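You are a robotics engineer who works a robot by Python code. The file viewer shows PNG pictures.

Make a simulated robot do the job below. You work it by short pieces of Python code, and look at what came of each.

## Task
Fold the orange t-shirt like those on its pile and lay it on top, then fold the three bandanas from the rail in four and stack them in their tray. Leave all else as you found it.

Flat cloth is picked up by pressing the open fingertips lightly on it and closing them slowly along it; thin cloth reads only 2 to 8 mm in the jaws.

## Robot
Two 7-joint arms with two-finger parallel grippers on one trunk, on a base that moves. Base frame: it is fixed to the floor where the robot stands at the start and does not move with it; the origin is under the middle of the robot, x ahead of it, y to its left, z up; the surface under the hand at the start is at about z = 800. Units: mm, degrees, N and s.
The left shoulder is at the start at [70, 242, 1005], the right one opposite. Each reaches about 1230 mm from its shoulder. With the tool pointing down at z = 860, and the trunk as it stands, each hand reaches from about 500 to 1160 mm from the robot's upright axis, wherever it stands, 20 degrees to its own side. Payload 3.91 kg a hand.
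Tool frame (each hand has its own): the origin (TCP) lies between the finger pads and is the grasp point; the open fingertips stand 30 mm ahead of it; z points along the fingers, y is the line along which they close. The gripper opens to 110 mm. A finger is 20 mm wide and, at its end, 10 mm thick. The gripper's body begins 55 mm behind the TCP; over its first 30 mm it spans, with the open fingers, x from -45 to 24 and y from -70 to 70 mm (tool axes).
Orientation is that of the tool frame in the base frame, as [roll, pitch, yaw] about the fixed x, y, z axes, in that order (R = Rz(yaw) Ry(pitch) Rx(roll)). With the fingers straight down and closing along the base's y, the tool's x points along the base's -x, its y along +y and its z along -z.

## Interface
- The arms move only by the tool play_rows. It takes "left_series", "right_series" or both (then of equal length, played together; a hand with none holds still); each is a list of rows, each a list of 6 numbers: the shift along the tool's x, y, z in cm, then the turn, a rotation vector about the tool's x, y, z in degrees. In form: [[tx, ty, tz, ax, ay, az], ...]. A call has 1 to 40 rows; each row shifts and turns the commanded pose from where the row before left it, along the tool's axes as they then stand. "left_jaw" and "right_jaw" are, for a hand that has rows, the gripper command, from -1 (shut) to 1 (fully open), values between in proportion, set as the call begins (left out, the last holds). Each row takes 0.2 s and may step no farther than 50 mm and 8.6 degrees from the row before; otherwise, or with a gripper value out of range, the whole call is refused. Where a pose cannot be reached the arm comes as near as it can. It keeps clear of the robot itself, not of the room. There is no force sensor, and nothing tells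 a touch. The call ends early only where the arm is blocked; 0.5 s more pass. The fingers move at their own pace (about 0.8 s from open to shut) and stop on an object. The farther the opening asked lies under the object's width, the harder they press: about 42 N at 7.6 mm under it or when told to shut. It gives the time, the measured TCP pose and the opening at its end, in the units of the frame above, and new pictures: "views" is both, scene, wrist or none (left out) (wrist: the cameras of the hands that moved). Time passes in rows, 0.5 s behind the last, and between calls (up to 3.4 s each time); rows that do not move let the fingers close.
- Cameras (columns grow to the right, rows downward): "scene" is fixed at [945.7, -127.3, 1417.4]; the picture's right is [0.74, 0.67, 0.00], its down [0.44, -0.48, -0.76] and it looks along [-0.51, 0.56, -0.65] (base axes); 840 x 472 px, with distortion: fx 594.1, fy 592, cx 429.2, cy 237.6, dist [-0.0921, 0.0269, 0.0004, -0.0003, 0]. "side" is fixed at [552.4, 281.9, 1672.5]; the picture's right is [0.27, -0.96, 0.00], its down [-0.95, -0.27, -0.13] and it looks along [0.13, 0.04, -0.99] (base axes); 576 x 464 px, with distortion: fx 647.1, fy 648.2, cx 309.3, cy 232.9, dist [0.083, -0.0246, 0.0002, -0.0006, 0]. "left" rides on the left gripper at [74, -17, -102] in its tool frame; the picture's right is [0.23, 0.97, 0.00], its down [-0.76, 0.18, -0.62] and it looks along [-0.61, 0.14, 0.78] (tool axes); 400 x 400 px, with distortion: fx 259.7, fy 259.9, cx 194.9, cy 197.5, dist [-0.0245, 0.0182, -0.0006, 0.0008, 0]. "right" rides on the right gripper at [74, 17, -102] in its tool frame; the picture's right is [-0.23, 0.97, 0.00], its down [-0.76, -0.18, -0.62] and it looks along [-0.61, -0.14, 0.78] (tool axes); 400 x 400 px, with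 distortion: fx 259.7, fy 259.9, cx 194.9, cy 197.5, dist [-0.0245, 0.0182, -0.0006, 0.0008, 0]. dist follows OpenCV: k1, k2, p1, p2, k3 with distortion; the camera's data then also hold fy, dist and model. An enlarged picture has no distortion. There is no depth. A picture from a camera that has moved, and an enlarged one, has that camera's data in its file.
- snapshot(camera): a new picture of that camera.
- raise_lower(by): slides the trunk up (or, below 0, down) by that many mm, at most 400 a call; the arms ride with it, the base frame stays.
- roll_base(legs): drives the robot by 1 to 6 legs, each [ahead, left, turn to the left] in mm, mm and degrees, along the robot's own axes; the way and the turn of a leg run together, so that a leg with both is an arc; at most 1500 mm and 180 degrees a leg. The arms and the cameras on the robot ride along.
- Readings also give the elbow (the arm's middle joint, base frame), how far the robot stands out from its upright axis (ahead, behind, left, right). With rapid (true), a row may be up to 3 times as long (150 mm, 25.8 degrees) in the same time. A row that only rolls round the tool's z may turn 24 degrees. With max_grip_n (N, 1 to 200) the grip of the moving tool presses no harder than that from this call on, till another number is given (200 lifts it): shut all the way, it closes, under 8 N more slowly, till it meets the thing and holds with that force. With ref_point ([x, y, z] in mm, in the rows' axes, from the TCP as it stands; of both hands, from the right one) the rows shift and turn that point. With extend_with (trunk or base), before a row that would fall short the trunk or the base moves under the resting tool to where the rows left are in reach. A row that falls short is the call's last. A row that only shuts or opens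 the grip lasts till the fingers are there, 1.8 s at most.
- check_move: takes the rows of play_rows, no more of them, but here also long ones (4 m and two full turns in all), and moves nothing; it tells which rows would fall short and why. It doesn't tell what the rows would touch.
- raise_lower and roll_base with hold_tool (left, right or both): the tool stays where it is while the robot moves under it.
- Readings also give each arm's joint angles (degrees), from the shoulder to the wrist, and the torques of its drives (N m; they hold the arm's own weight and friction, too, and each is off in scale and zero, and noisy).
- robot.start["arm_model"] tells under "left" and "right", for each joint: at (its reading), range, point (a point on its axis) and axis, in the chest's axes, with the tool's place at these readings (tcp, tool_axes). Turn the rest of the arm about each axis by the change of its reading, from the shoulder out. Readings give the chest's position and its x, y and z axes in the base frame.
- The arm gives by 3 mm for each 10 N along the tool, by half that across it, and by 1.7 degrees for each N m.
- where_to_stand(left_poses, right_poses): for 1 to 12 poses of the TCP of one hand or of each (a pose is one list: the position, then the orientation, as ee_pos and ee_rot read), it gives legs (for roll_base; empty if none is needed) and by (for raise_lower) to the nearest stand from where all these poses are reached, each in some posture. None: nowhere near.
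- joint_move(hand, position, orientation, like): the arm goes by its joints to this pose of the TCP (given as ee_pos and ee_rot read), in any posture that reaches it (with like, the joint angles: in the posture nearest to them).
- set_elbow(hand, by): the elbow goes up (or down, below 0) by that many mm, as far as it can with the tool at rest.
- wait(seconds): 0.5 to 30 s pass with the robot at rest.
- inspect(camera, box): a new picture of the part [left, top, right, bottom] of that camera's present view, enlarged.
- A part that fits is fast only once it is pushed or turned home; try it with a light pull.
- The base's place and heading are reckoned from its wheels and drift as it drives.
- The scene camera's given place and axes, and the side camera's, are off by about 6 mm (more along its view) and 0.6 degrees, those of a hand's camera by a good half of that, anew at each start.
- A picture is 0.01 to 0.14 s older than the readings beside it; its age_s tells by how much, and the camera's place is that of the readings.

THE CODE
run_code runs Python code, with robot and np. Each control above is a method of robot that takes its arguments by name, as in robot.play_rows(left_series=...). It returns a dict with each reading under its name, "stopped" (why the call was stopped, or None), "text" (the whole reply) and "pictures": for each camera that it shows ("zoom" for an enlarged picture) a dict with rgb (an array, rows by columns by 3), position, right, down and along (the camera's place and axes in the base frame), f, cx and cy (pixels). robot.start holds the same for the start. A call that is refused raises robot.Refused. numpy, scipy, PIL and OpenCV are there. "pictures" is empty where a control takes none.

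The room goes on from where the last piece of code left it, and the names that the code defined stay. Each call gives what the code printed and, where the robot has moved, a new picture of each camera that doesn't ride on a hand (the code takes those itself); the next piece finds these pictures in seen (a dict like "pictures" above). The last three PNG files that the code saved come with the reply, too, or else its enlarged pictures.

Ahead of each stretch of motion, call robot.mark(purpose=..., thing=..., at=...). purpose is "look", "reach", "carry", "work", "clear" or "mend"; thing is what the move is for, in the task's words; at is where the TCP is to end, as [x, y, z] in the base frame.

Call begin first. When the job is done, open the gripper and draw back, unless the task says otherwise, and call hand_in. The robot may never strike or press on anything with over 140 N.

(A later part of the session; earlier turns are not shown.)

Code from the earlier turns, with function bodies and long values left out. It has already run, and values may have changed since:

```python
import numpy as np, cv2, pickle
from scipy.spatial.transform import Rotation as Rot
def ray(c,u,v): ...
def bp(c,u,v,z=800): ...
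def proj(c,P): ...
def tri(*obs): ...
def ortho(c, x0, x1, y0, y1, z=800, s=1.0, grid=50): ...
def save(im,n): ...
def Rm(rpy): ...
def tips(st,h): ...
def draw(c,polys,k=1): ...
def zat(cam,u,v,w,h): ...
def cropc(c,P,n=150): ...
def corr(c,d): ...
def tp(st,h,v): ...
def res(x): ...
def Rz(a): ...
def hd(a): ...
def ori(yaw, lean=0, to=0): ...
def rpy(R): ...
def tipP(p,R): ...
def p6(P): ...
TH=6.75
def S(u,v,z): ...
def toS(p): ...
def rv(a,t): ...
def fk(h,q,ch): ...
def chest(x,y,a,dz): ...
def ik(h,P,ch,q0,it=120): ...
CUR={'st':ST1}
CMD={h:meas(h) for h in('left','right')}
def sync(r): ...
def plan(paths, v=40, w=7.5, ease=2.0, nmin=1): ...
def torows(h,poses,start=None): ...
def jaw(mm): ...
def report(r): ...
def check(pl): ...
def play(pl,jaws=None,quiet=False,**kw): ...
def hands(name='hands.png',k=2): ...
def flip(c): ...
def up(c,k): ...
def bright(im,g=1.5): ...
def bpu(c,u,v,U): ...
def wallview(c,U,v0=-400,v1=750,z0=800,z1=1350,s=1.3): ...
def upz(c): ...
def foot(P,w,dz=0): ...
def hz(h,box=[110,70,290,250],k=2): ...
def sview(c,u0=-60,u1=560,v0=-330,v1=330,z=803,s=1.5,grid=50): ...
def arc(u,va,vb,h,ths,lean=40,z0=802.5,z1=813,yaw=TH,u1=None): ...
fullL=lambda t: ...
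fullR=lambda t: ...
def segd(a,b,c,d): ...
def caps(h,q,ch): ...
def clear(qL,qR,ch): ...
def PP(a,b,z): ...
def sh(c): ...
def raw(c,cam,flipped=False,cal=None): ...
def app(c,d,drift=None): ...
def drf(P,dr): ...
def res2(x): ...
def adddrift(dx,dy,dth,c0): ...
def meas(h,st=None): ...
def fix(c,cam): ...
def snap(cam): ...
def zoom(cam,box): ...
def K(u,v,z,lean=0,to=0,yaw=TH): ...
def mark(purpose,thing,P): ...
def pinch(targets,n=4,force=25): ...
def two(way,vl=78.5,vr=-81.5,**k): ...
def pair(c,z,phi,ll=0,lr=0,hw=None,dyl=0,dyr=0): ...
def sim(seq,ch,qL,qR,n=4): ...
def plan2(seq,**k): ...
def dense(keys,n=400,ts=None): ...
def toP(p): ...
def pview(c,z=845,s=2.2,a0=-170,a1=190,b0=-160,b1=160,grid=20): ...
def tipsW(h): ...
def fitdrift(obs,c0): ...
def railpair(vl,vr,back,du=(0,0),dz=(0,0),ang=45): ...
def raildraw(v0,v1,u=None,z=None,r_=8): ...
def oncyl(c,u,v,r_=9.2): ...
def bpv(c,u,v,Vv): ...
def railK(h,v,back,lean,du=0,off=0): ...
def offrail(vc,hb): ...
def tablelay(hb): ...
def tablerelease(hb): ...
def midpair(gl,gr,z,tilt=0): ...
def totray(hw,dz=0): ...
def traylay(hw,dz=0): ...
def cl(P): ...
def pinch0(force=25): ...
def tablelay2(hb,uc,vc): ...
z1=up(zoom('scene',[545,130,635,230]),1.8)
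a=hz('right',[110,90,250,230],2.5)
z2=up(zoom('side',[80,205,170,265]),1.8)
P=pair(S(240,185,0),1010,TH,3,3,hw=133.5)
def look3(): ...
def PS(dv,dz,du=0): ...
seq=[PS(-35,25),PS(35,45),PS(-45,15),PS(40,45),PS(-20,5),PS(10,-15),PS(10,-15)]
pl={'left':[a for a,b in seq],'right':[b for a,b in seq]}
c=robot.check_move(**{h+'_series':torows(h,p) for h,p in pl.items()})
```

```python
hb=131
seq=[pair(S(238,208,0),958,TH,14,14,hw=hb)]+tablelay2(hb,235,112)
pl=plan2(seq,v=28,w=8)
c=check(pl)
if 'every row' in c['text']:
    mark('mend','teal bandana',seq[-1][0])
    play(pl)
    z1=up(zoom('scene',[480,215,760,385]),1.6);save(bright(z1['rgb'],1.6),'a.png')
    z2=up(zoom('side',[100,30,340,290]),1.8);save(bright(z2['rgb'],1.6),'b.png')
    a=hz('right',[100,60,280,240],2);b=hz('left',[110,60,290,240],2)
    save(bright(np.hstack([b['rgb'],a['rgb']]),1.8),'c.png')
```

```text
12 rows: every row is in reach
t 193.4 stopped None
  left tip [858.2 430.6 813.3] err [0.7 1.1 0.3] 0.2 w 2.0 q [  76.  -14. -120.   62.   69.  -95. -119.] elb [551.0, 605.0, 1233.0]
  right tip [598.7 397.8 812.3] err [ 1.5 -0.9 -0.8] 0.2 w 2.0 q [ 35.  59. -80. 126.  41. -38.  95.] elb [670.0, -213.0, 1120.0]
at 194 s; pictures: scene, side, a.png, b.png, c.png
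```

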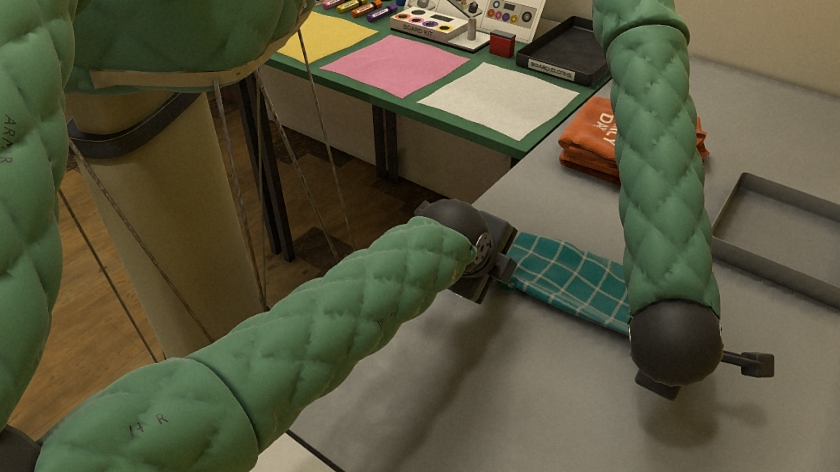

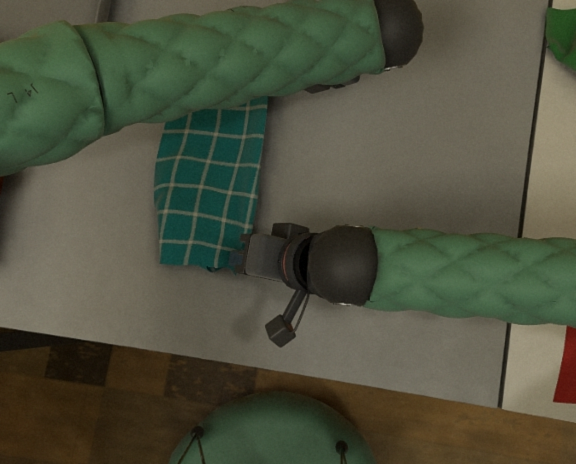

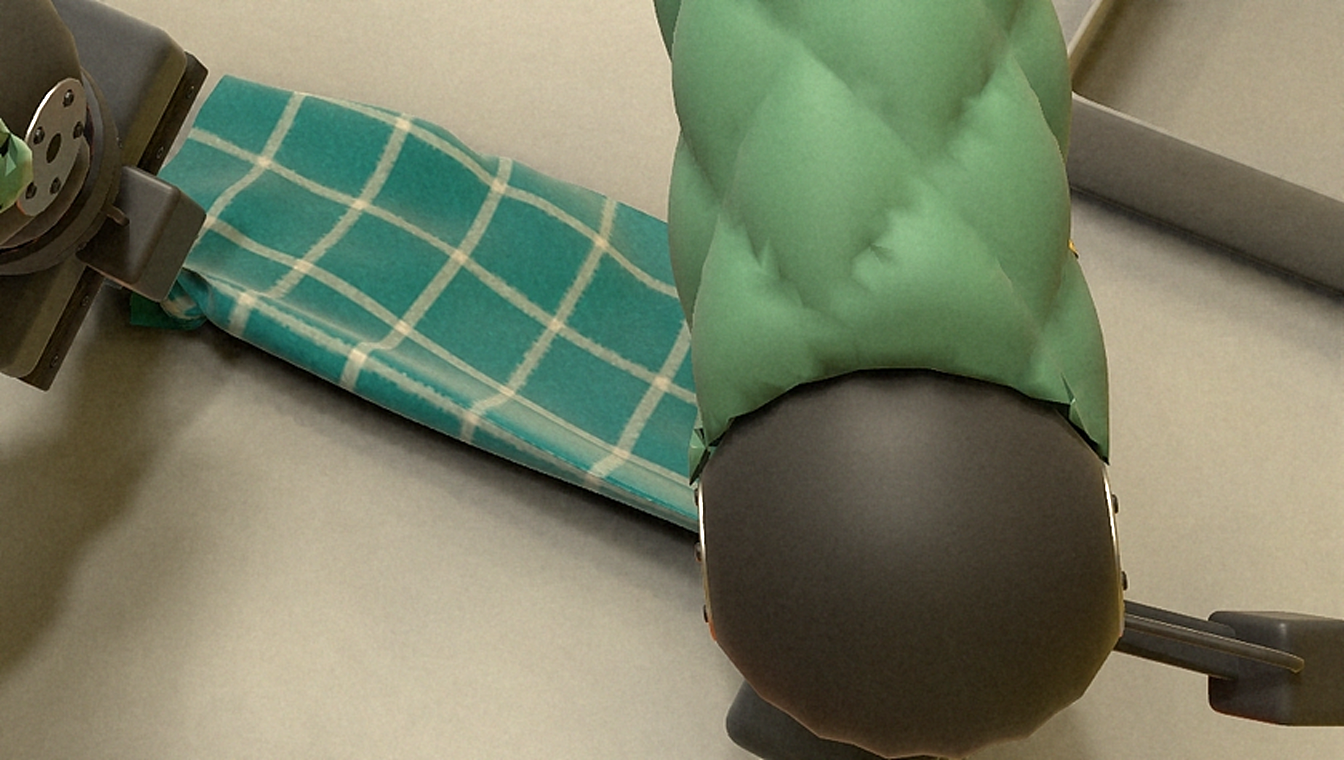

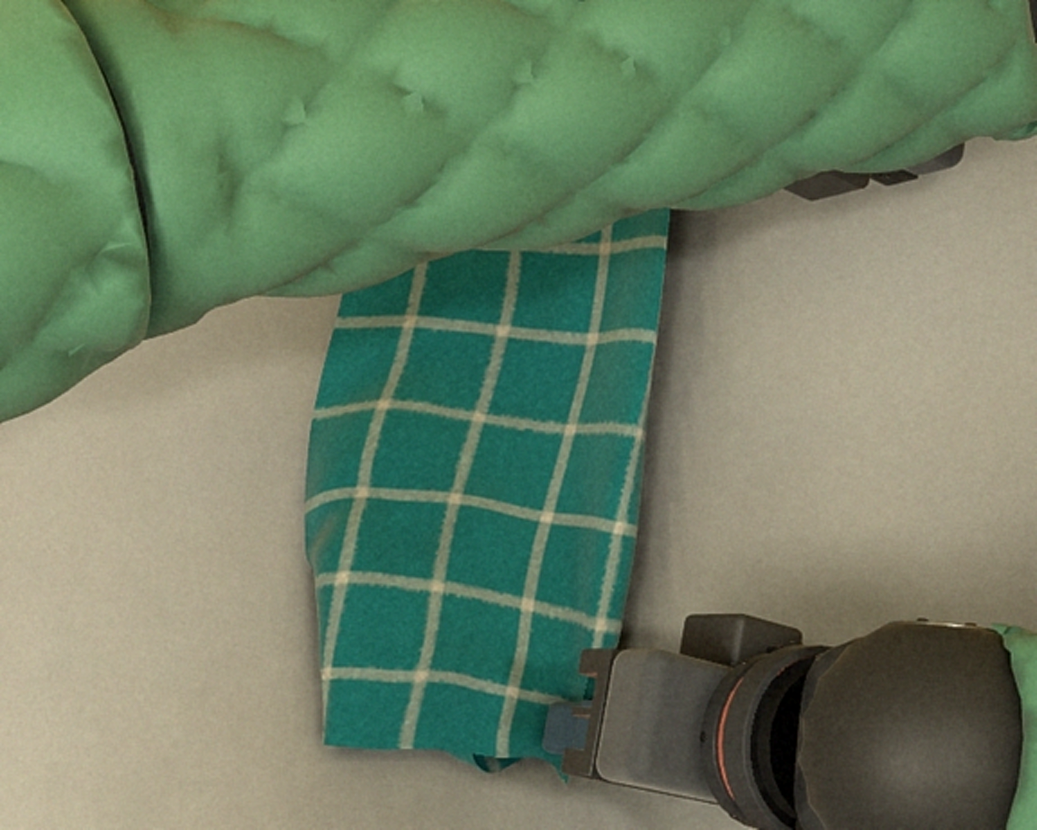

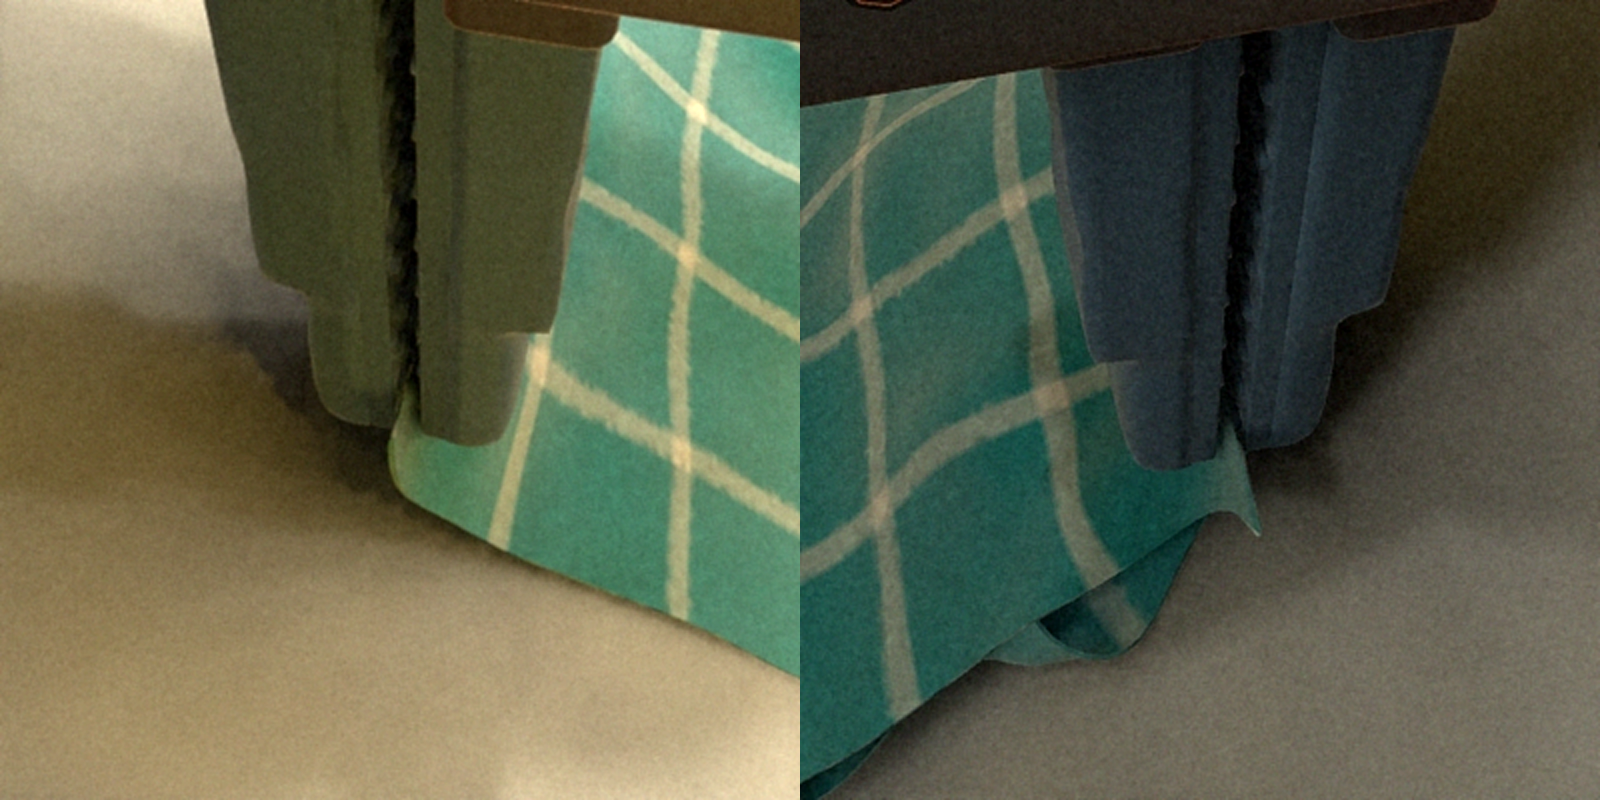

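```python
r_=flip(snap('right'));l_=flip(snap('left'))
save(bright(np.hstack([up(l_,2)['rgb'],up(r_,2)['rgb']]),1.8),'a.png')
a=hz('right',[250,60,400,210],2.5);save(bright(a['rgb'],2),'b.png')
sd=zoom('side',[120,110,290,290]);save(bright(sview(sd,60,330,20,230,803,4,20),1.6),'c.png')
```

```text
at 194 s; pictures: a.png, b.png, c.png
```

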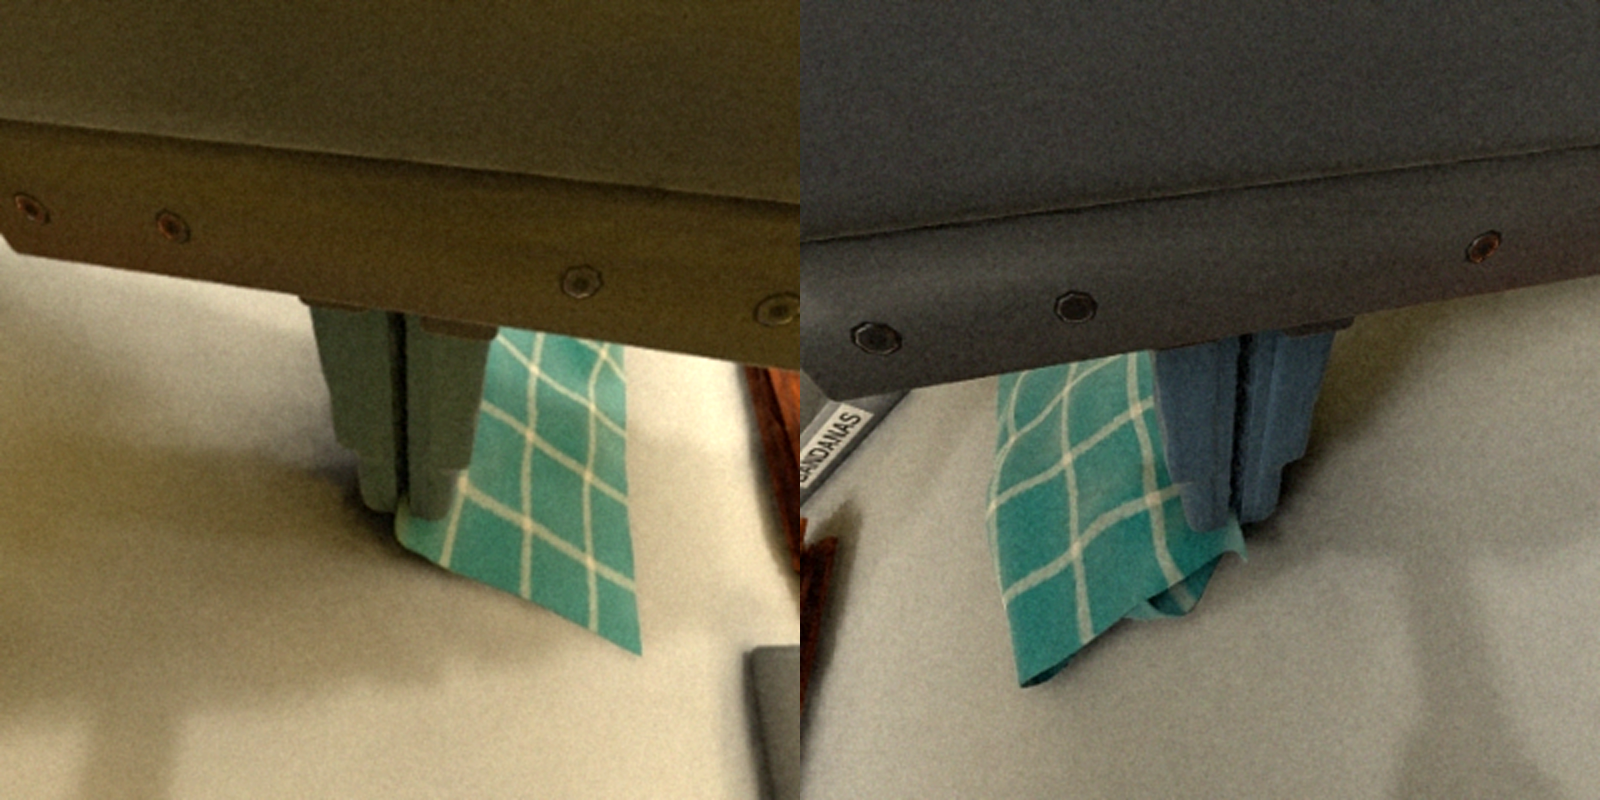

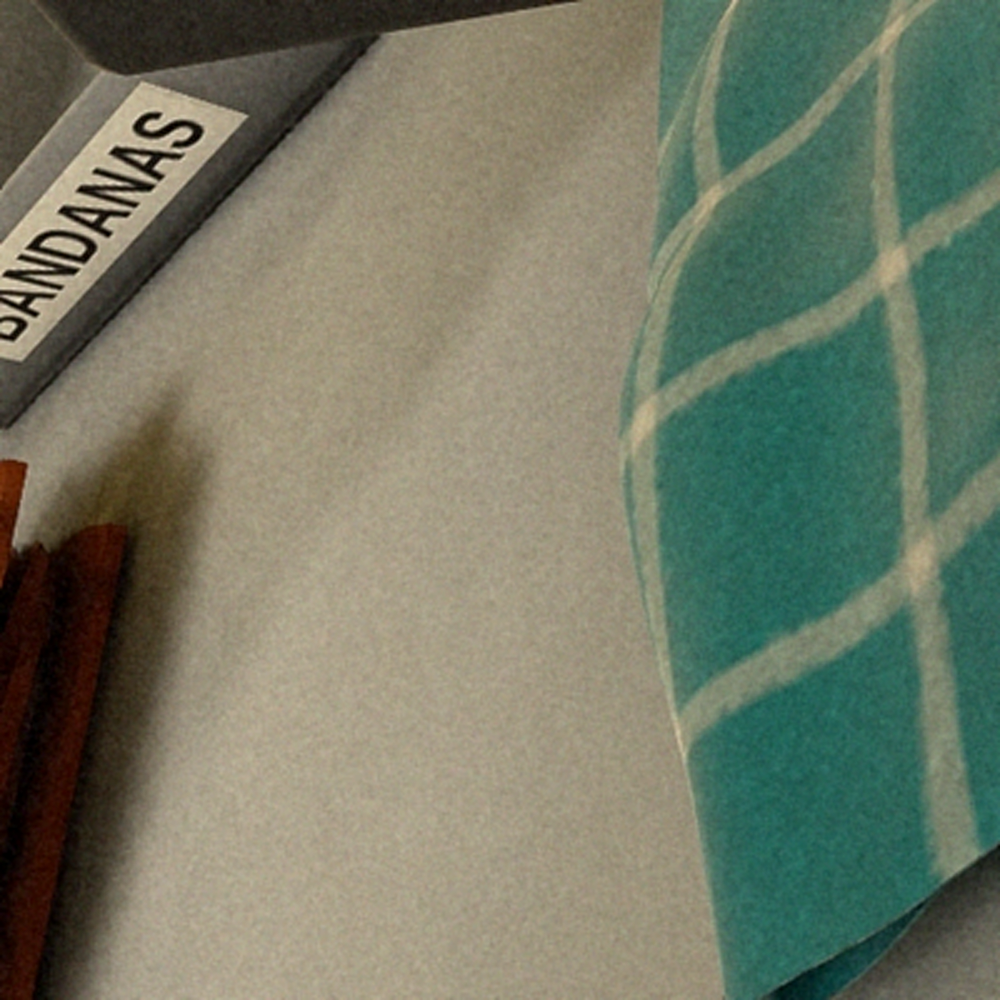

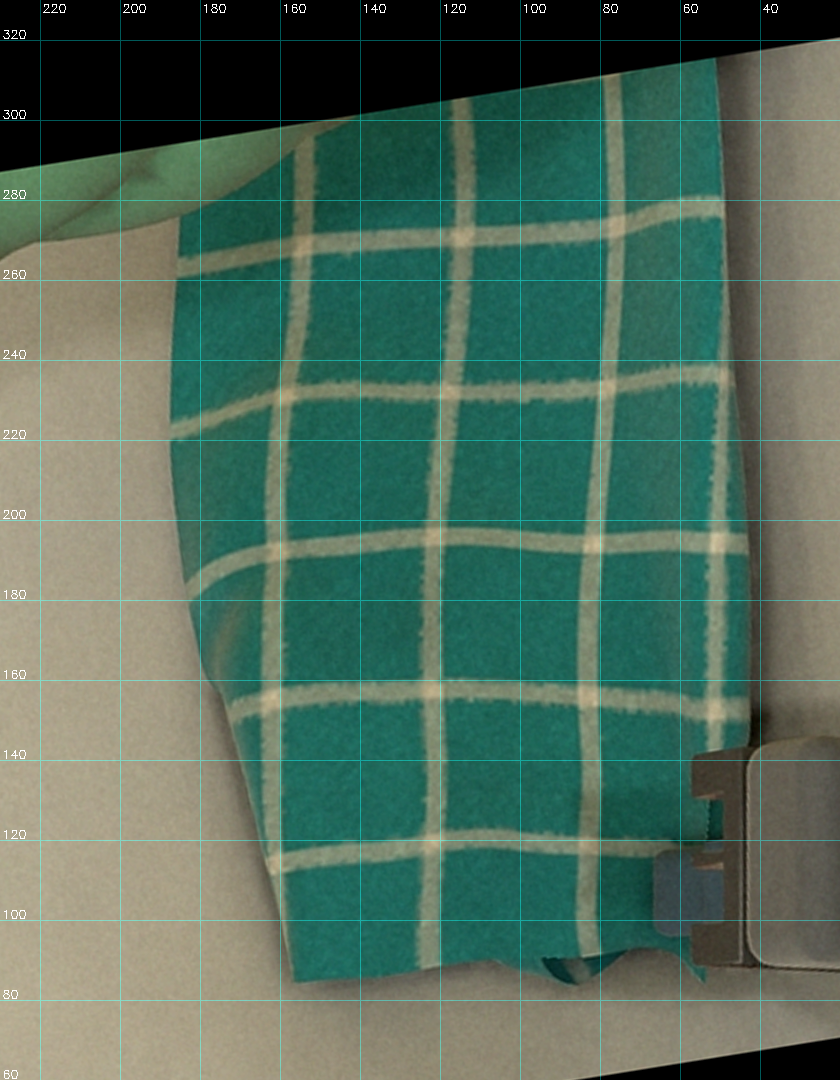

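```python
uR=235-hb
def KR(u,v,z,lean,yaw=TH): return K(u,v,z,lean,TH-90,yaw)
print(toS(KR(uR,57,813,40)[0]),toS(CMD['right'][0]),np.degrees(Rot.from_matrix(KR(uR,57,813,40)[1].T@CMD['right'][1]).magnitude()))
keys=[KR(uR,55,818,40),KR(uR,28,822,38),KR(uR,25,855,24),KR(uR,60,872,8)]
mark('mend','teal bandana',keys[-1])
play(plan({'right':keys},v=28,w=8.3),{'right':26})
z1=up(zoom('scene',[460,205,680,345]),1.6);save(bright(z1['rgb'],1.6),'a.png')
save(bright(hz('right',[120,40,340,260],2.5)['rgb'],2),'b.png')
sd=zoom('side',[120,110,290,290]);save(bright(sview(sd,60,330,20,230,803,4,20),1.6),'c.png')
```

```text
[104.   37.7 836. ] [104.   37.7 836. ] 2.437319813578782e-15
t 195.9 stopped None
  left tip [858.2 429.3 813. ] err [ 0.9 -0.2  0. ] 0.4 w 2.0 q [  76.  -14. -120.   62.   69.  -95. -118.] elb [551.0, 603.0, 1232.0]
  right tip [597.9 401.1 870.7] err [ 1.  -0.7 -1.3] 0.2 w 26.1 q [ 50.  48. -83. 130.  52. -81. 103.] elb [735.0, -101.0, 1126.0]
at 196 s; pictures: scene, side, a.png, b.png, c.png
```

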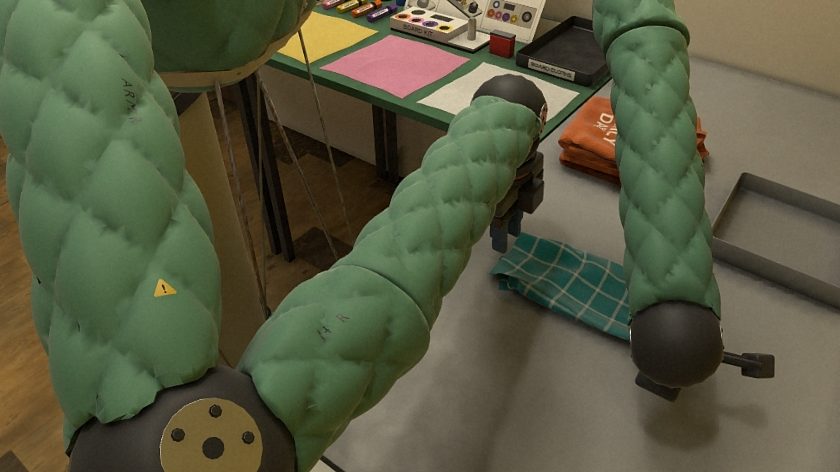

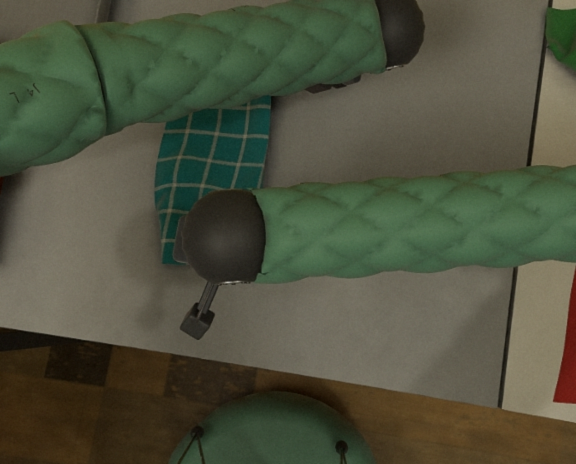

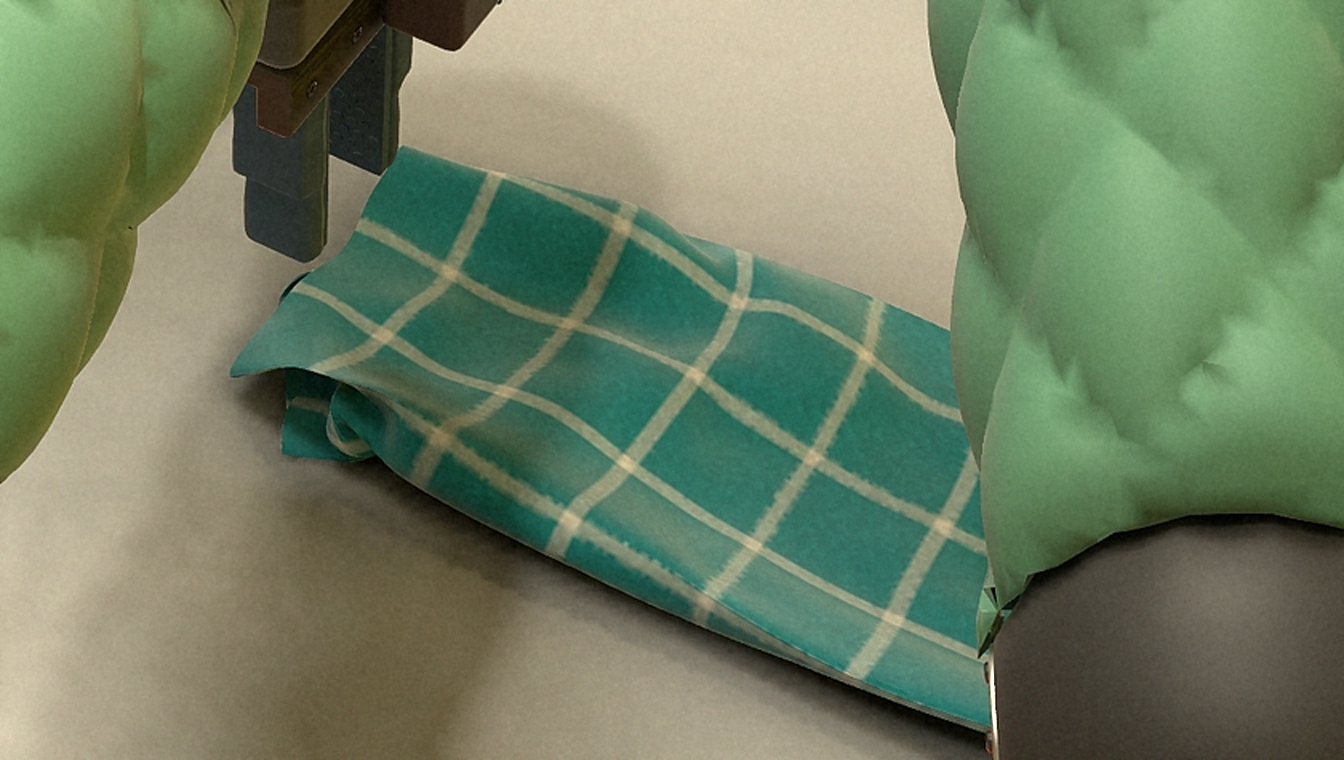

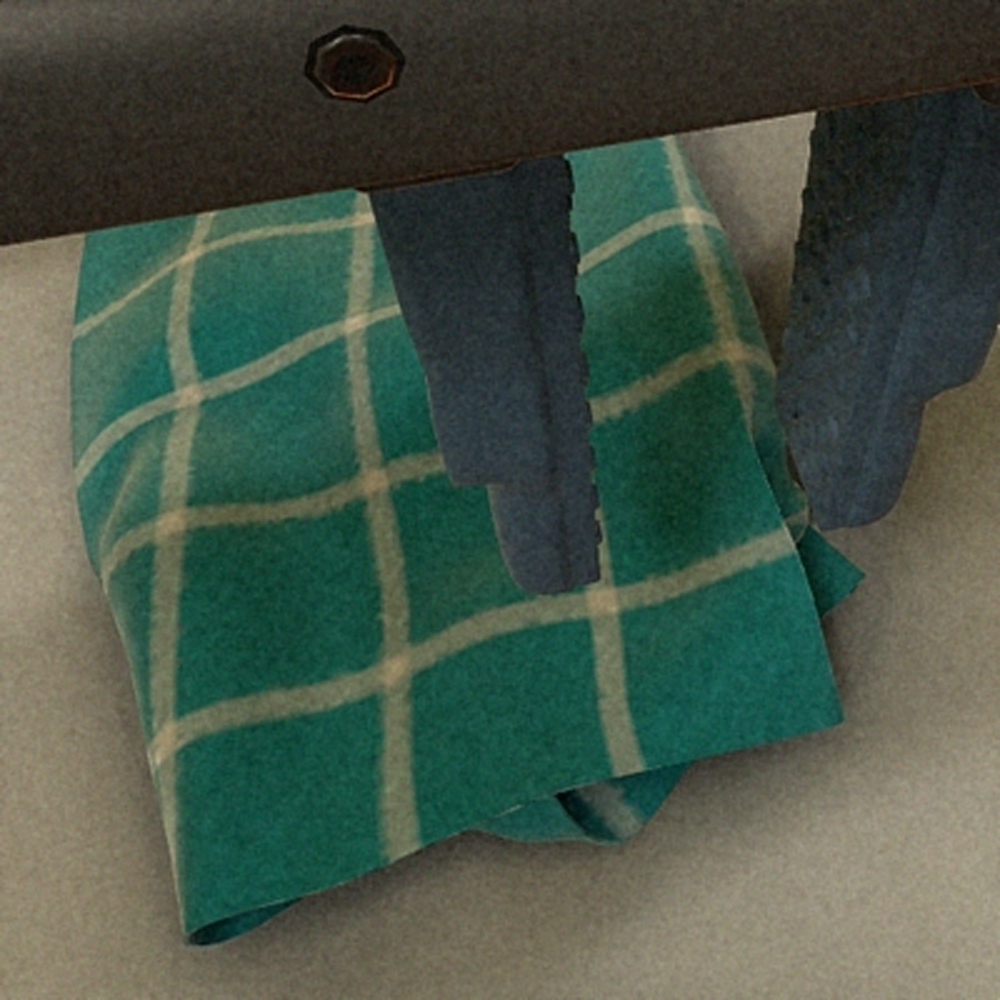

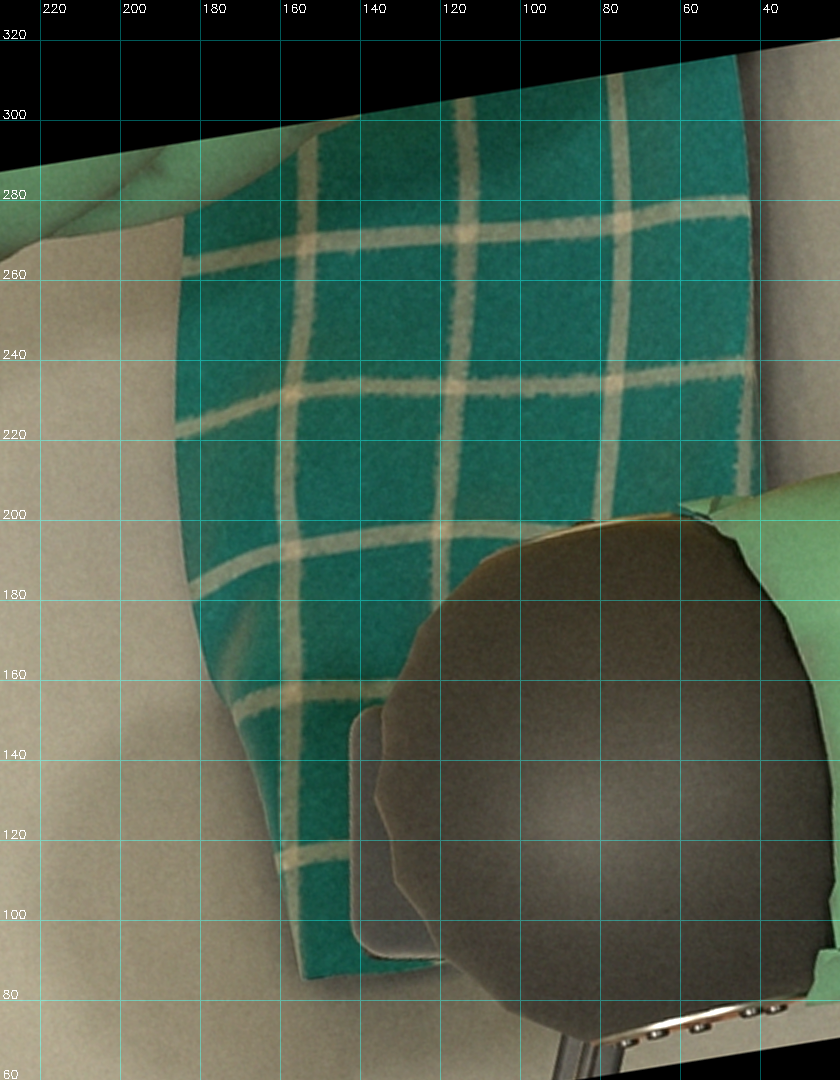

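```python
z1=up(zoom('scene',[480,240,560,310]),1.8);save(bright(z1['rgb'],2.2),'a.png')
save(bright(hz('right',[140,40,280,180],2.5)['rgb'],2.2),'b.png')
r_=flip(snap('right'));l_=flip(snap('left'))
save(bright(np.hstack([up(l_,2)['rgb'],up(r_,2)['rgb']]),1.8),'c.png')
```

```text
at 196 s; pictures: a.png, b.png, c.png
```

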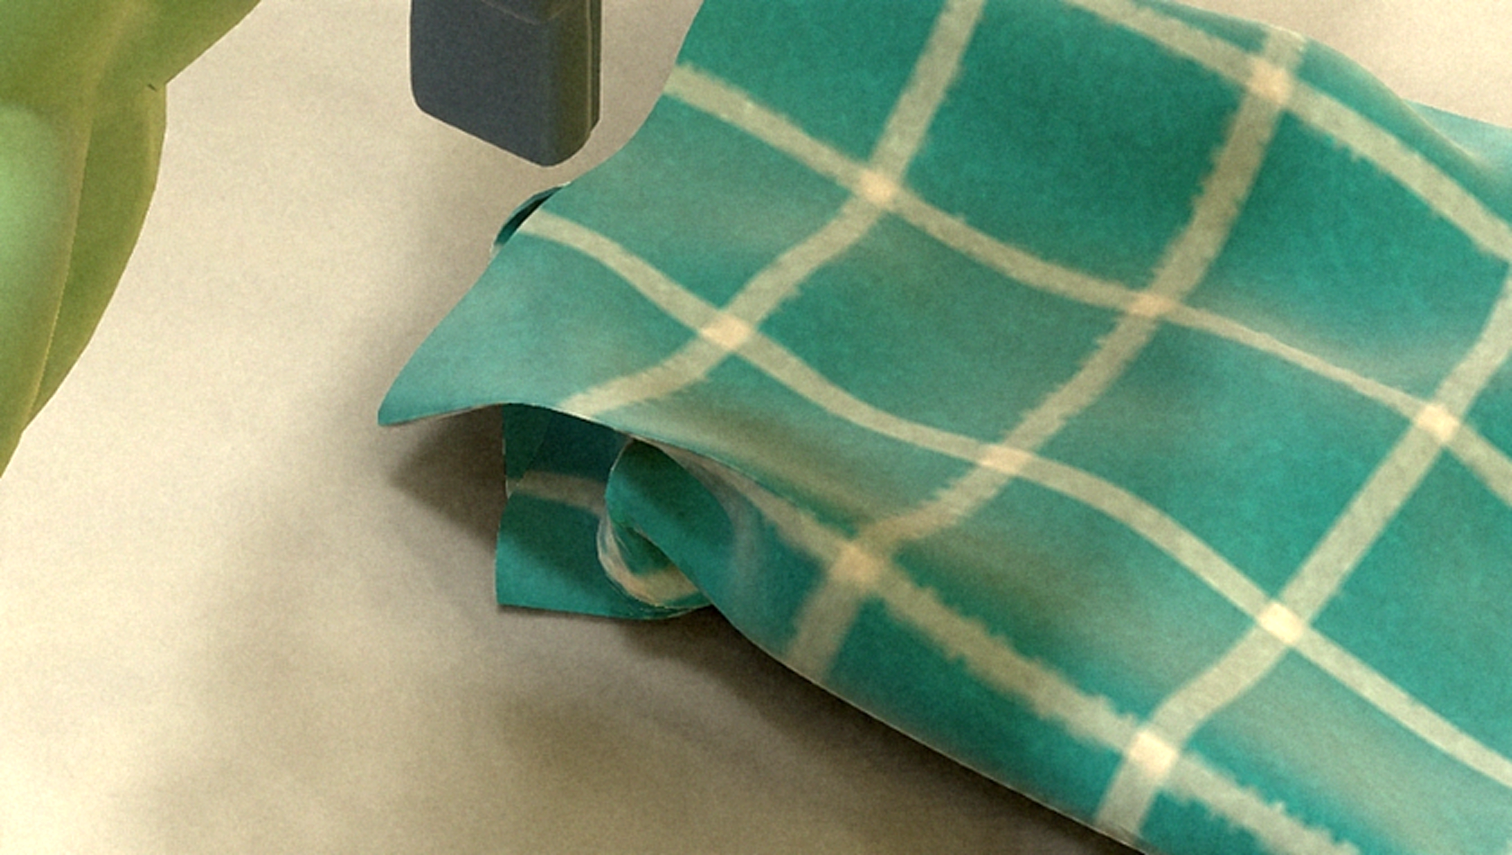

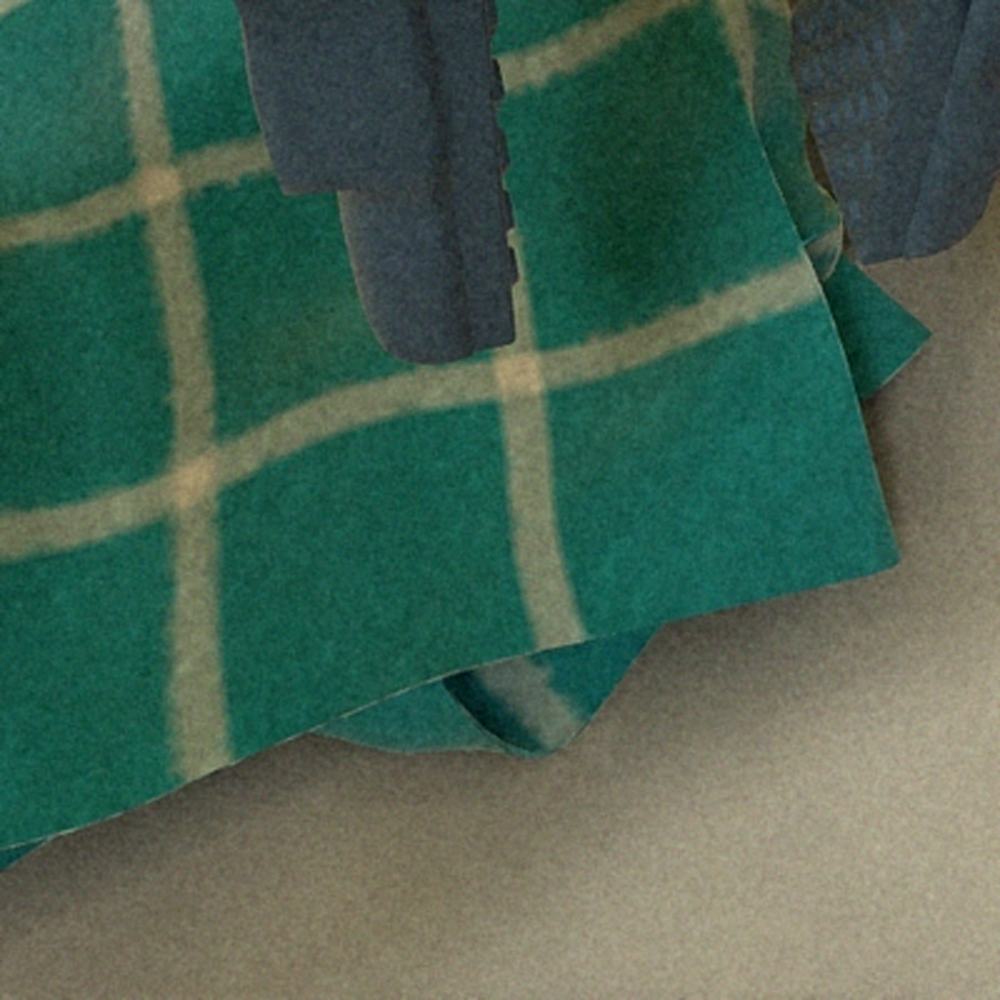

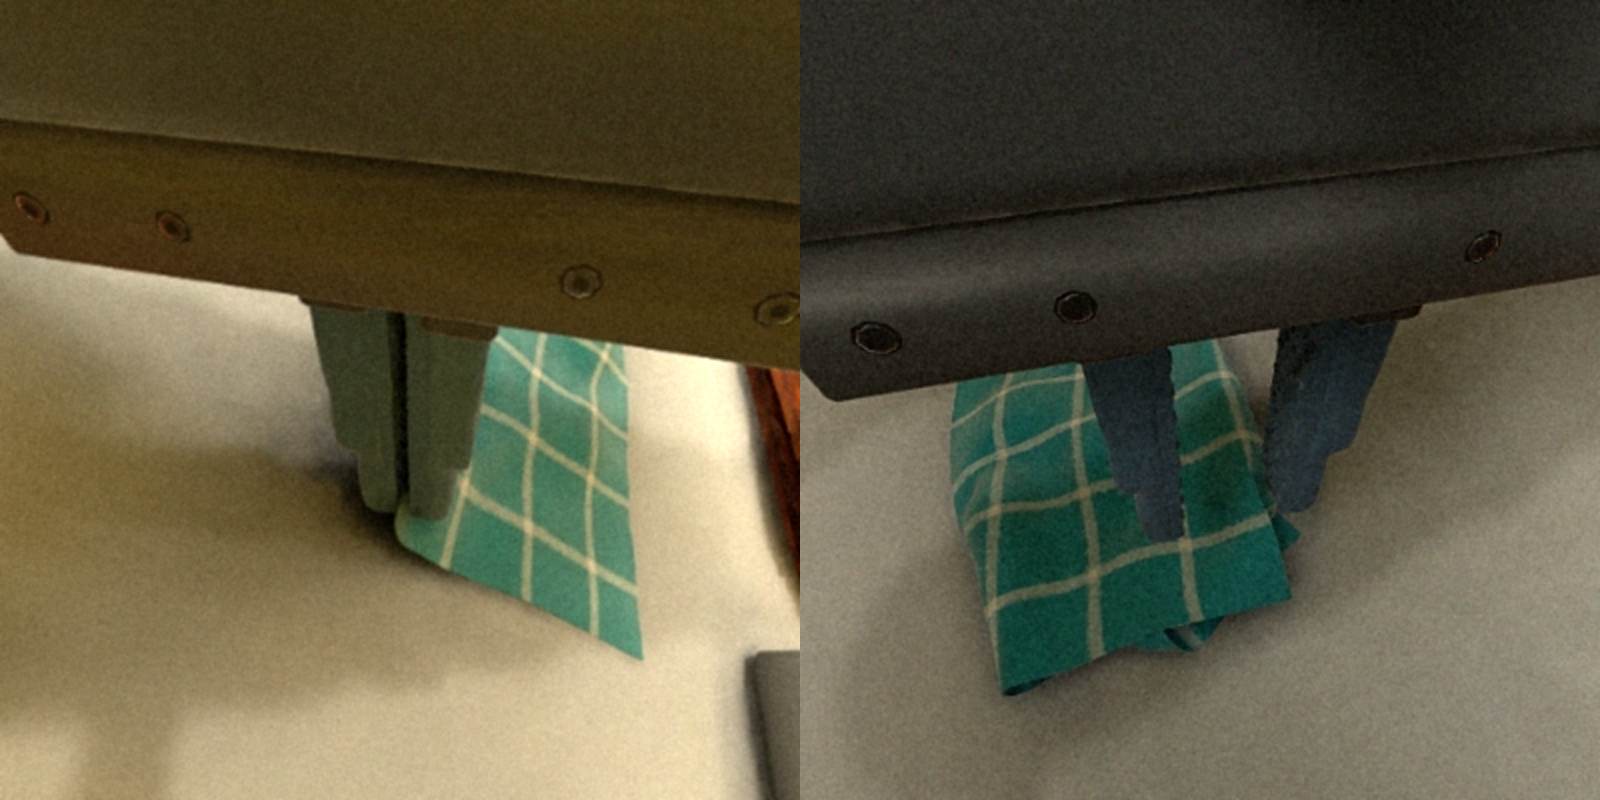

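```python
keys=[KR(101,105,860,0),KR(100,130,830,-6),KR(100,131,810,-6)]
mark('mend','teal bandana',KR(100,131,803,-6))
play(plan({'right':keys},v=25,w=8),quiet=True)
z=hz('right',[150,70,330,250],2.5)
save(bright(draw(z,foot(KR(100,131,805,-6),26)),2),'a.png');report(CUR['st'])
```

```text
t 197.6 stopped None
  left tip [858.4 429.3 813. ] err [ 1.1 -0.2 -0.1] 0.4 w 2.0 q [  76.  -14. -120.   62.   69.  -95. -118.] elb [551.0, 603.0, 1232.0]
  right tip [585.6 471.4 809.1] err [ 1.2 -0.4 -0.9] 0.2 w 26.1 q [ 52.  34. -88. 116.  54. -93. 106.] elb [743.0, 32.0, 1084.0]
at 198 s; pictures: scene, side, a.png
```

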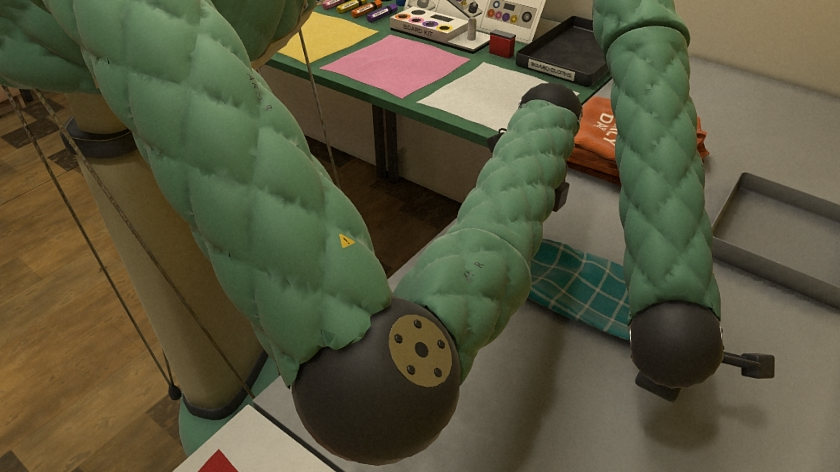

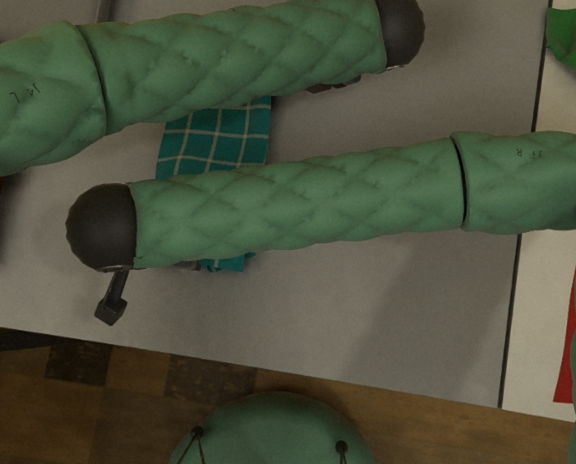

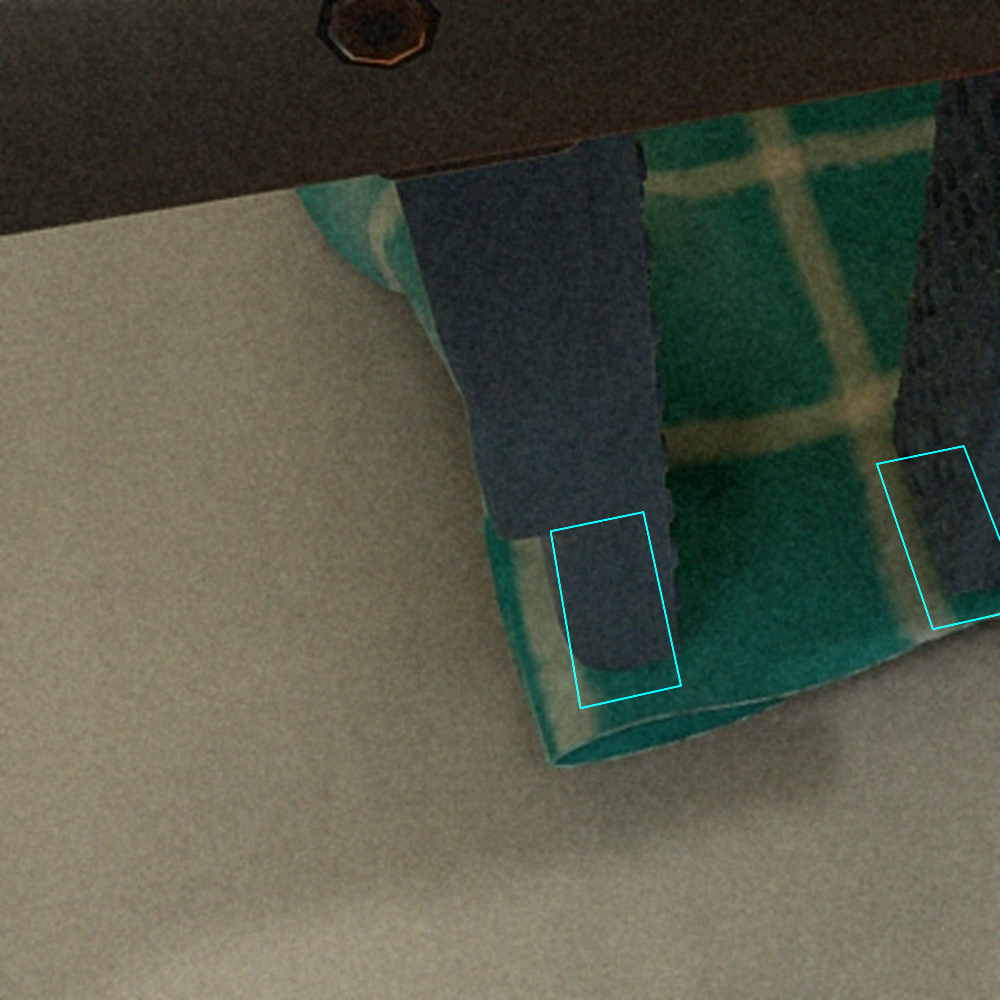

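```python
keys=[KR(100,130,804,-6),KR(100,124,803.4,-6),KR(100,102,803.4,-6)]
play(plan({'right':keys},v=7,ease=1))
z=hz('right',[150,70,330,250],2.5)
save(bright(z['rgb'],2),'a.png')
```

```text
t 199.1 stopped None
  left tip [858.3 429.4 812.9] err [ 1.  -0.1 -0.1] 0.4 w 2.0 q [  76.  -14. -120.   62.   69.  -95. -118.] elb [551.0, 603.0, 1232.0]
  right tip [588.9 443.7 804. ] err [1.1 0.5 0.7] 0.5 w 26.1 q [ 51.  37. -88. 118.  53. -91. 105.] elb [741.0, 2.0, 1086.0]
at 199 s; pictures: scene, side, a.png
```

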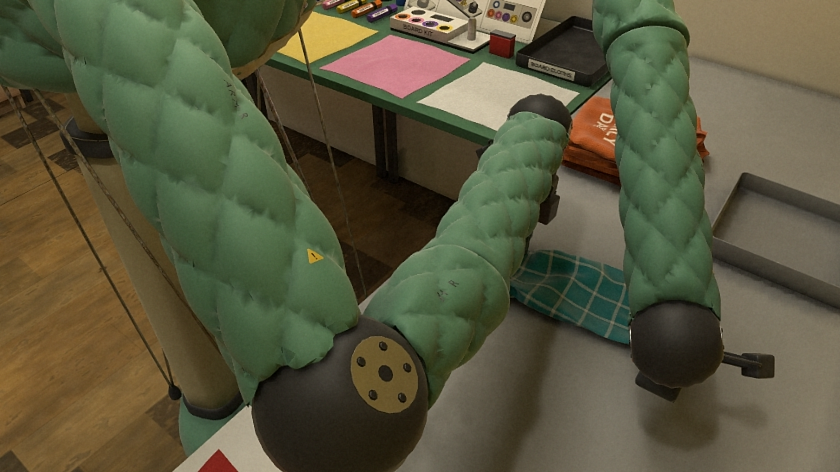

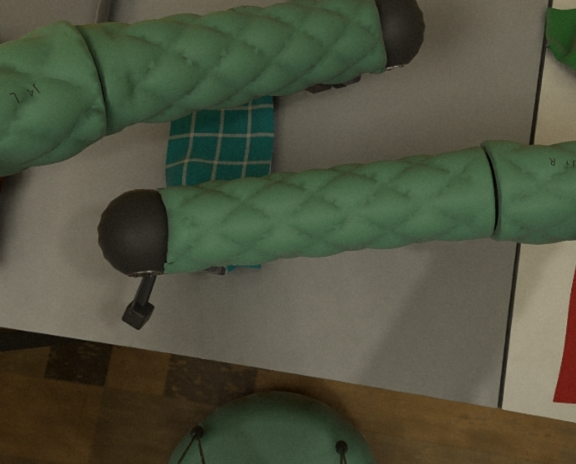

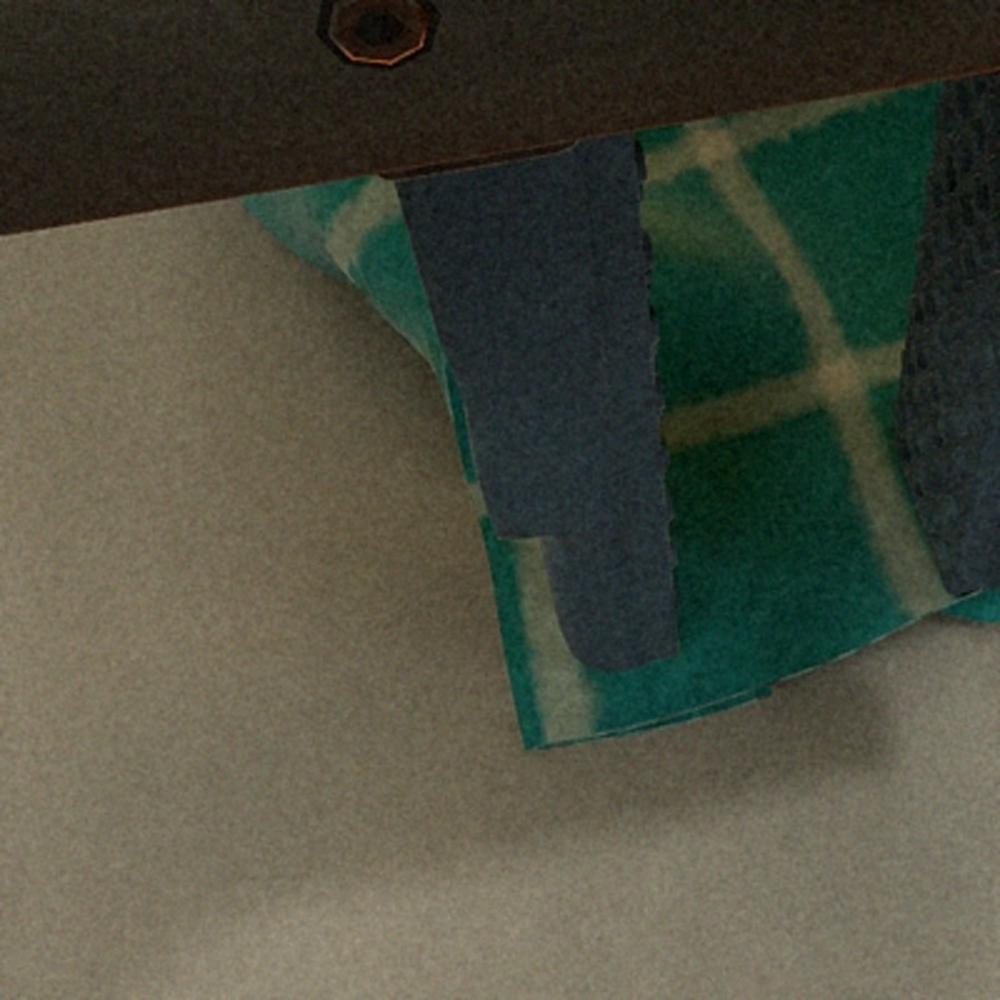

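```python
uL=235+hb
def KL(u,v,z,lean,yaw=TH-180): return K(u,v,z,lean,TH-90,yaw)
kl=[KL(uL,55,818,40),KL(uL,28,822,38),KL(uL,28,858,24),KL(uL-3,100,870,8),KL(uL-5,158,835,0)]
kr=[KR(100,102,806,-6),KR(100,103,811,-5),KR(100,106,814,-3),KR(100,109,814,-1),KR(100,110,812,0)]
mark('mend','teal bandana',kl[-1])
play(plan({'left':kl,'right':kr},v=30,w=8.3),{'left':26})
a=hz('right',[130,60,330,260],2);b=hz('left',[90,60,290,260],2)
save(bright(np.hstack([draw(b,foot(KL(uL-5,158,802,0),26)),draw(a,foot(KR(100,110,802,0),26))]),1.8),'a.png')
```

```text
t 201.7 stopped None
  left tip [841.2 529.2 835.1] err [ 0.7 -0.1  0.1] 0.2 w 25.7 q [  75.   12. -102.   79.   77.  -72. -132.] elb [446.0, 817.0, 1222.0]
  right tip [588.1 450.7 810.8] err [ 1.1 -0.3 -1.2] 0.1 w 26.1 q [ 50.  38. -86. 120.  52. -87. 105.] elb [737.0, -17.0, 1086.0]
at 202 s; pictures: scene, side, a.png
```

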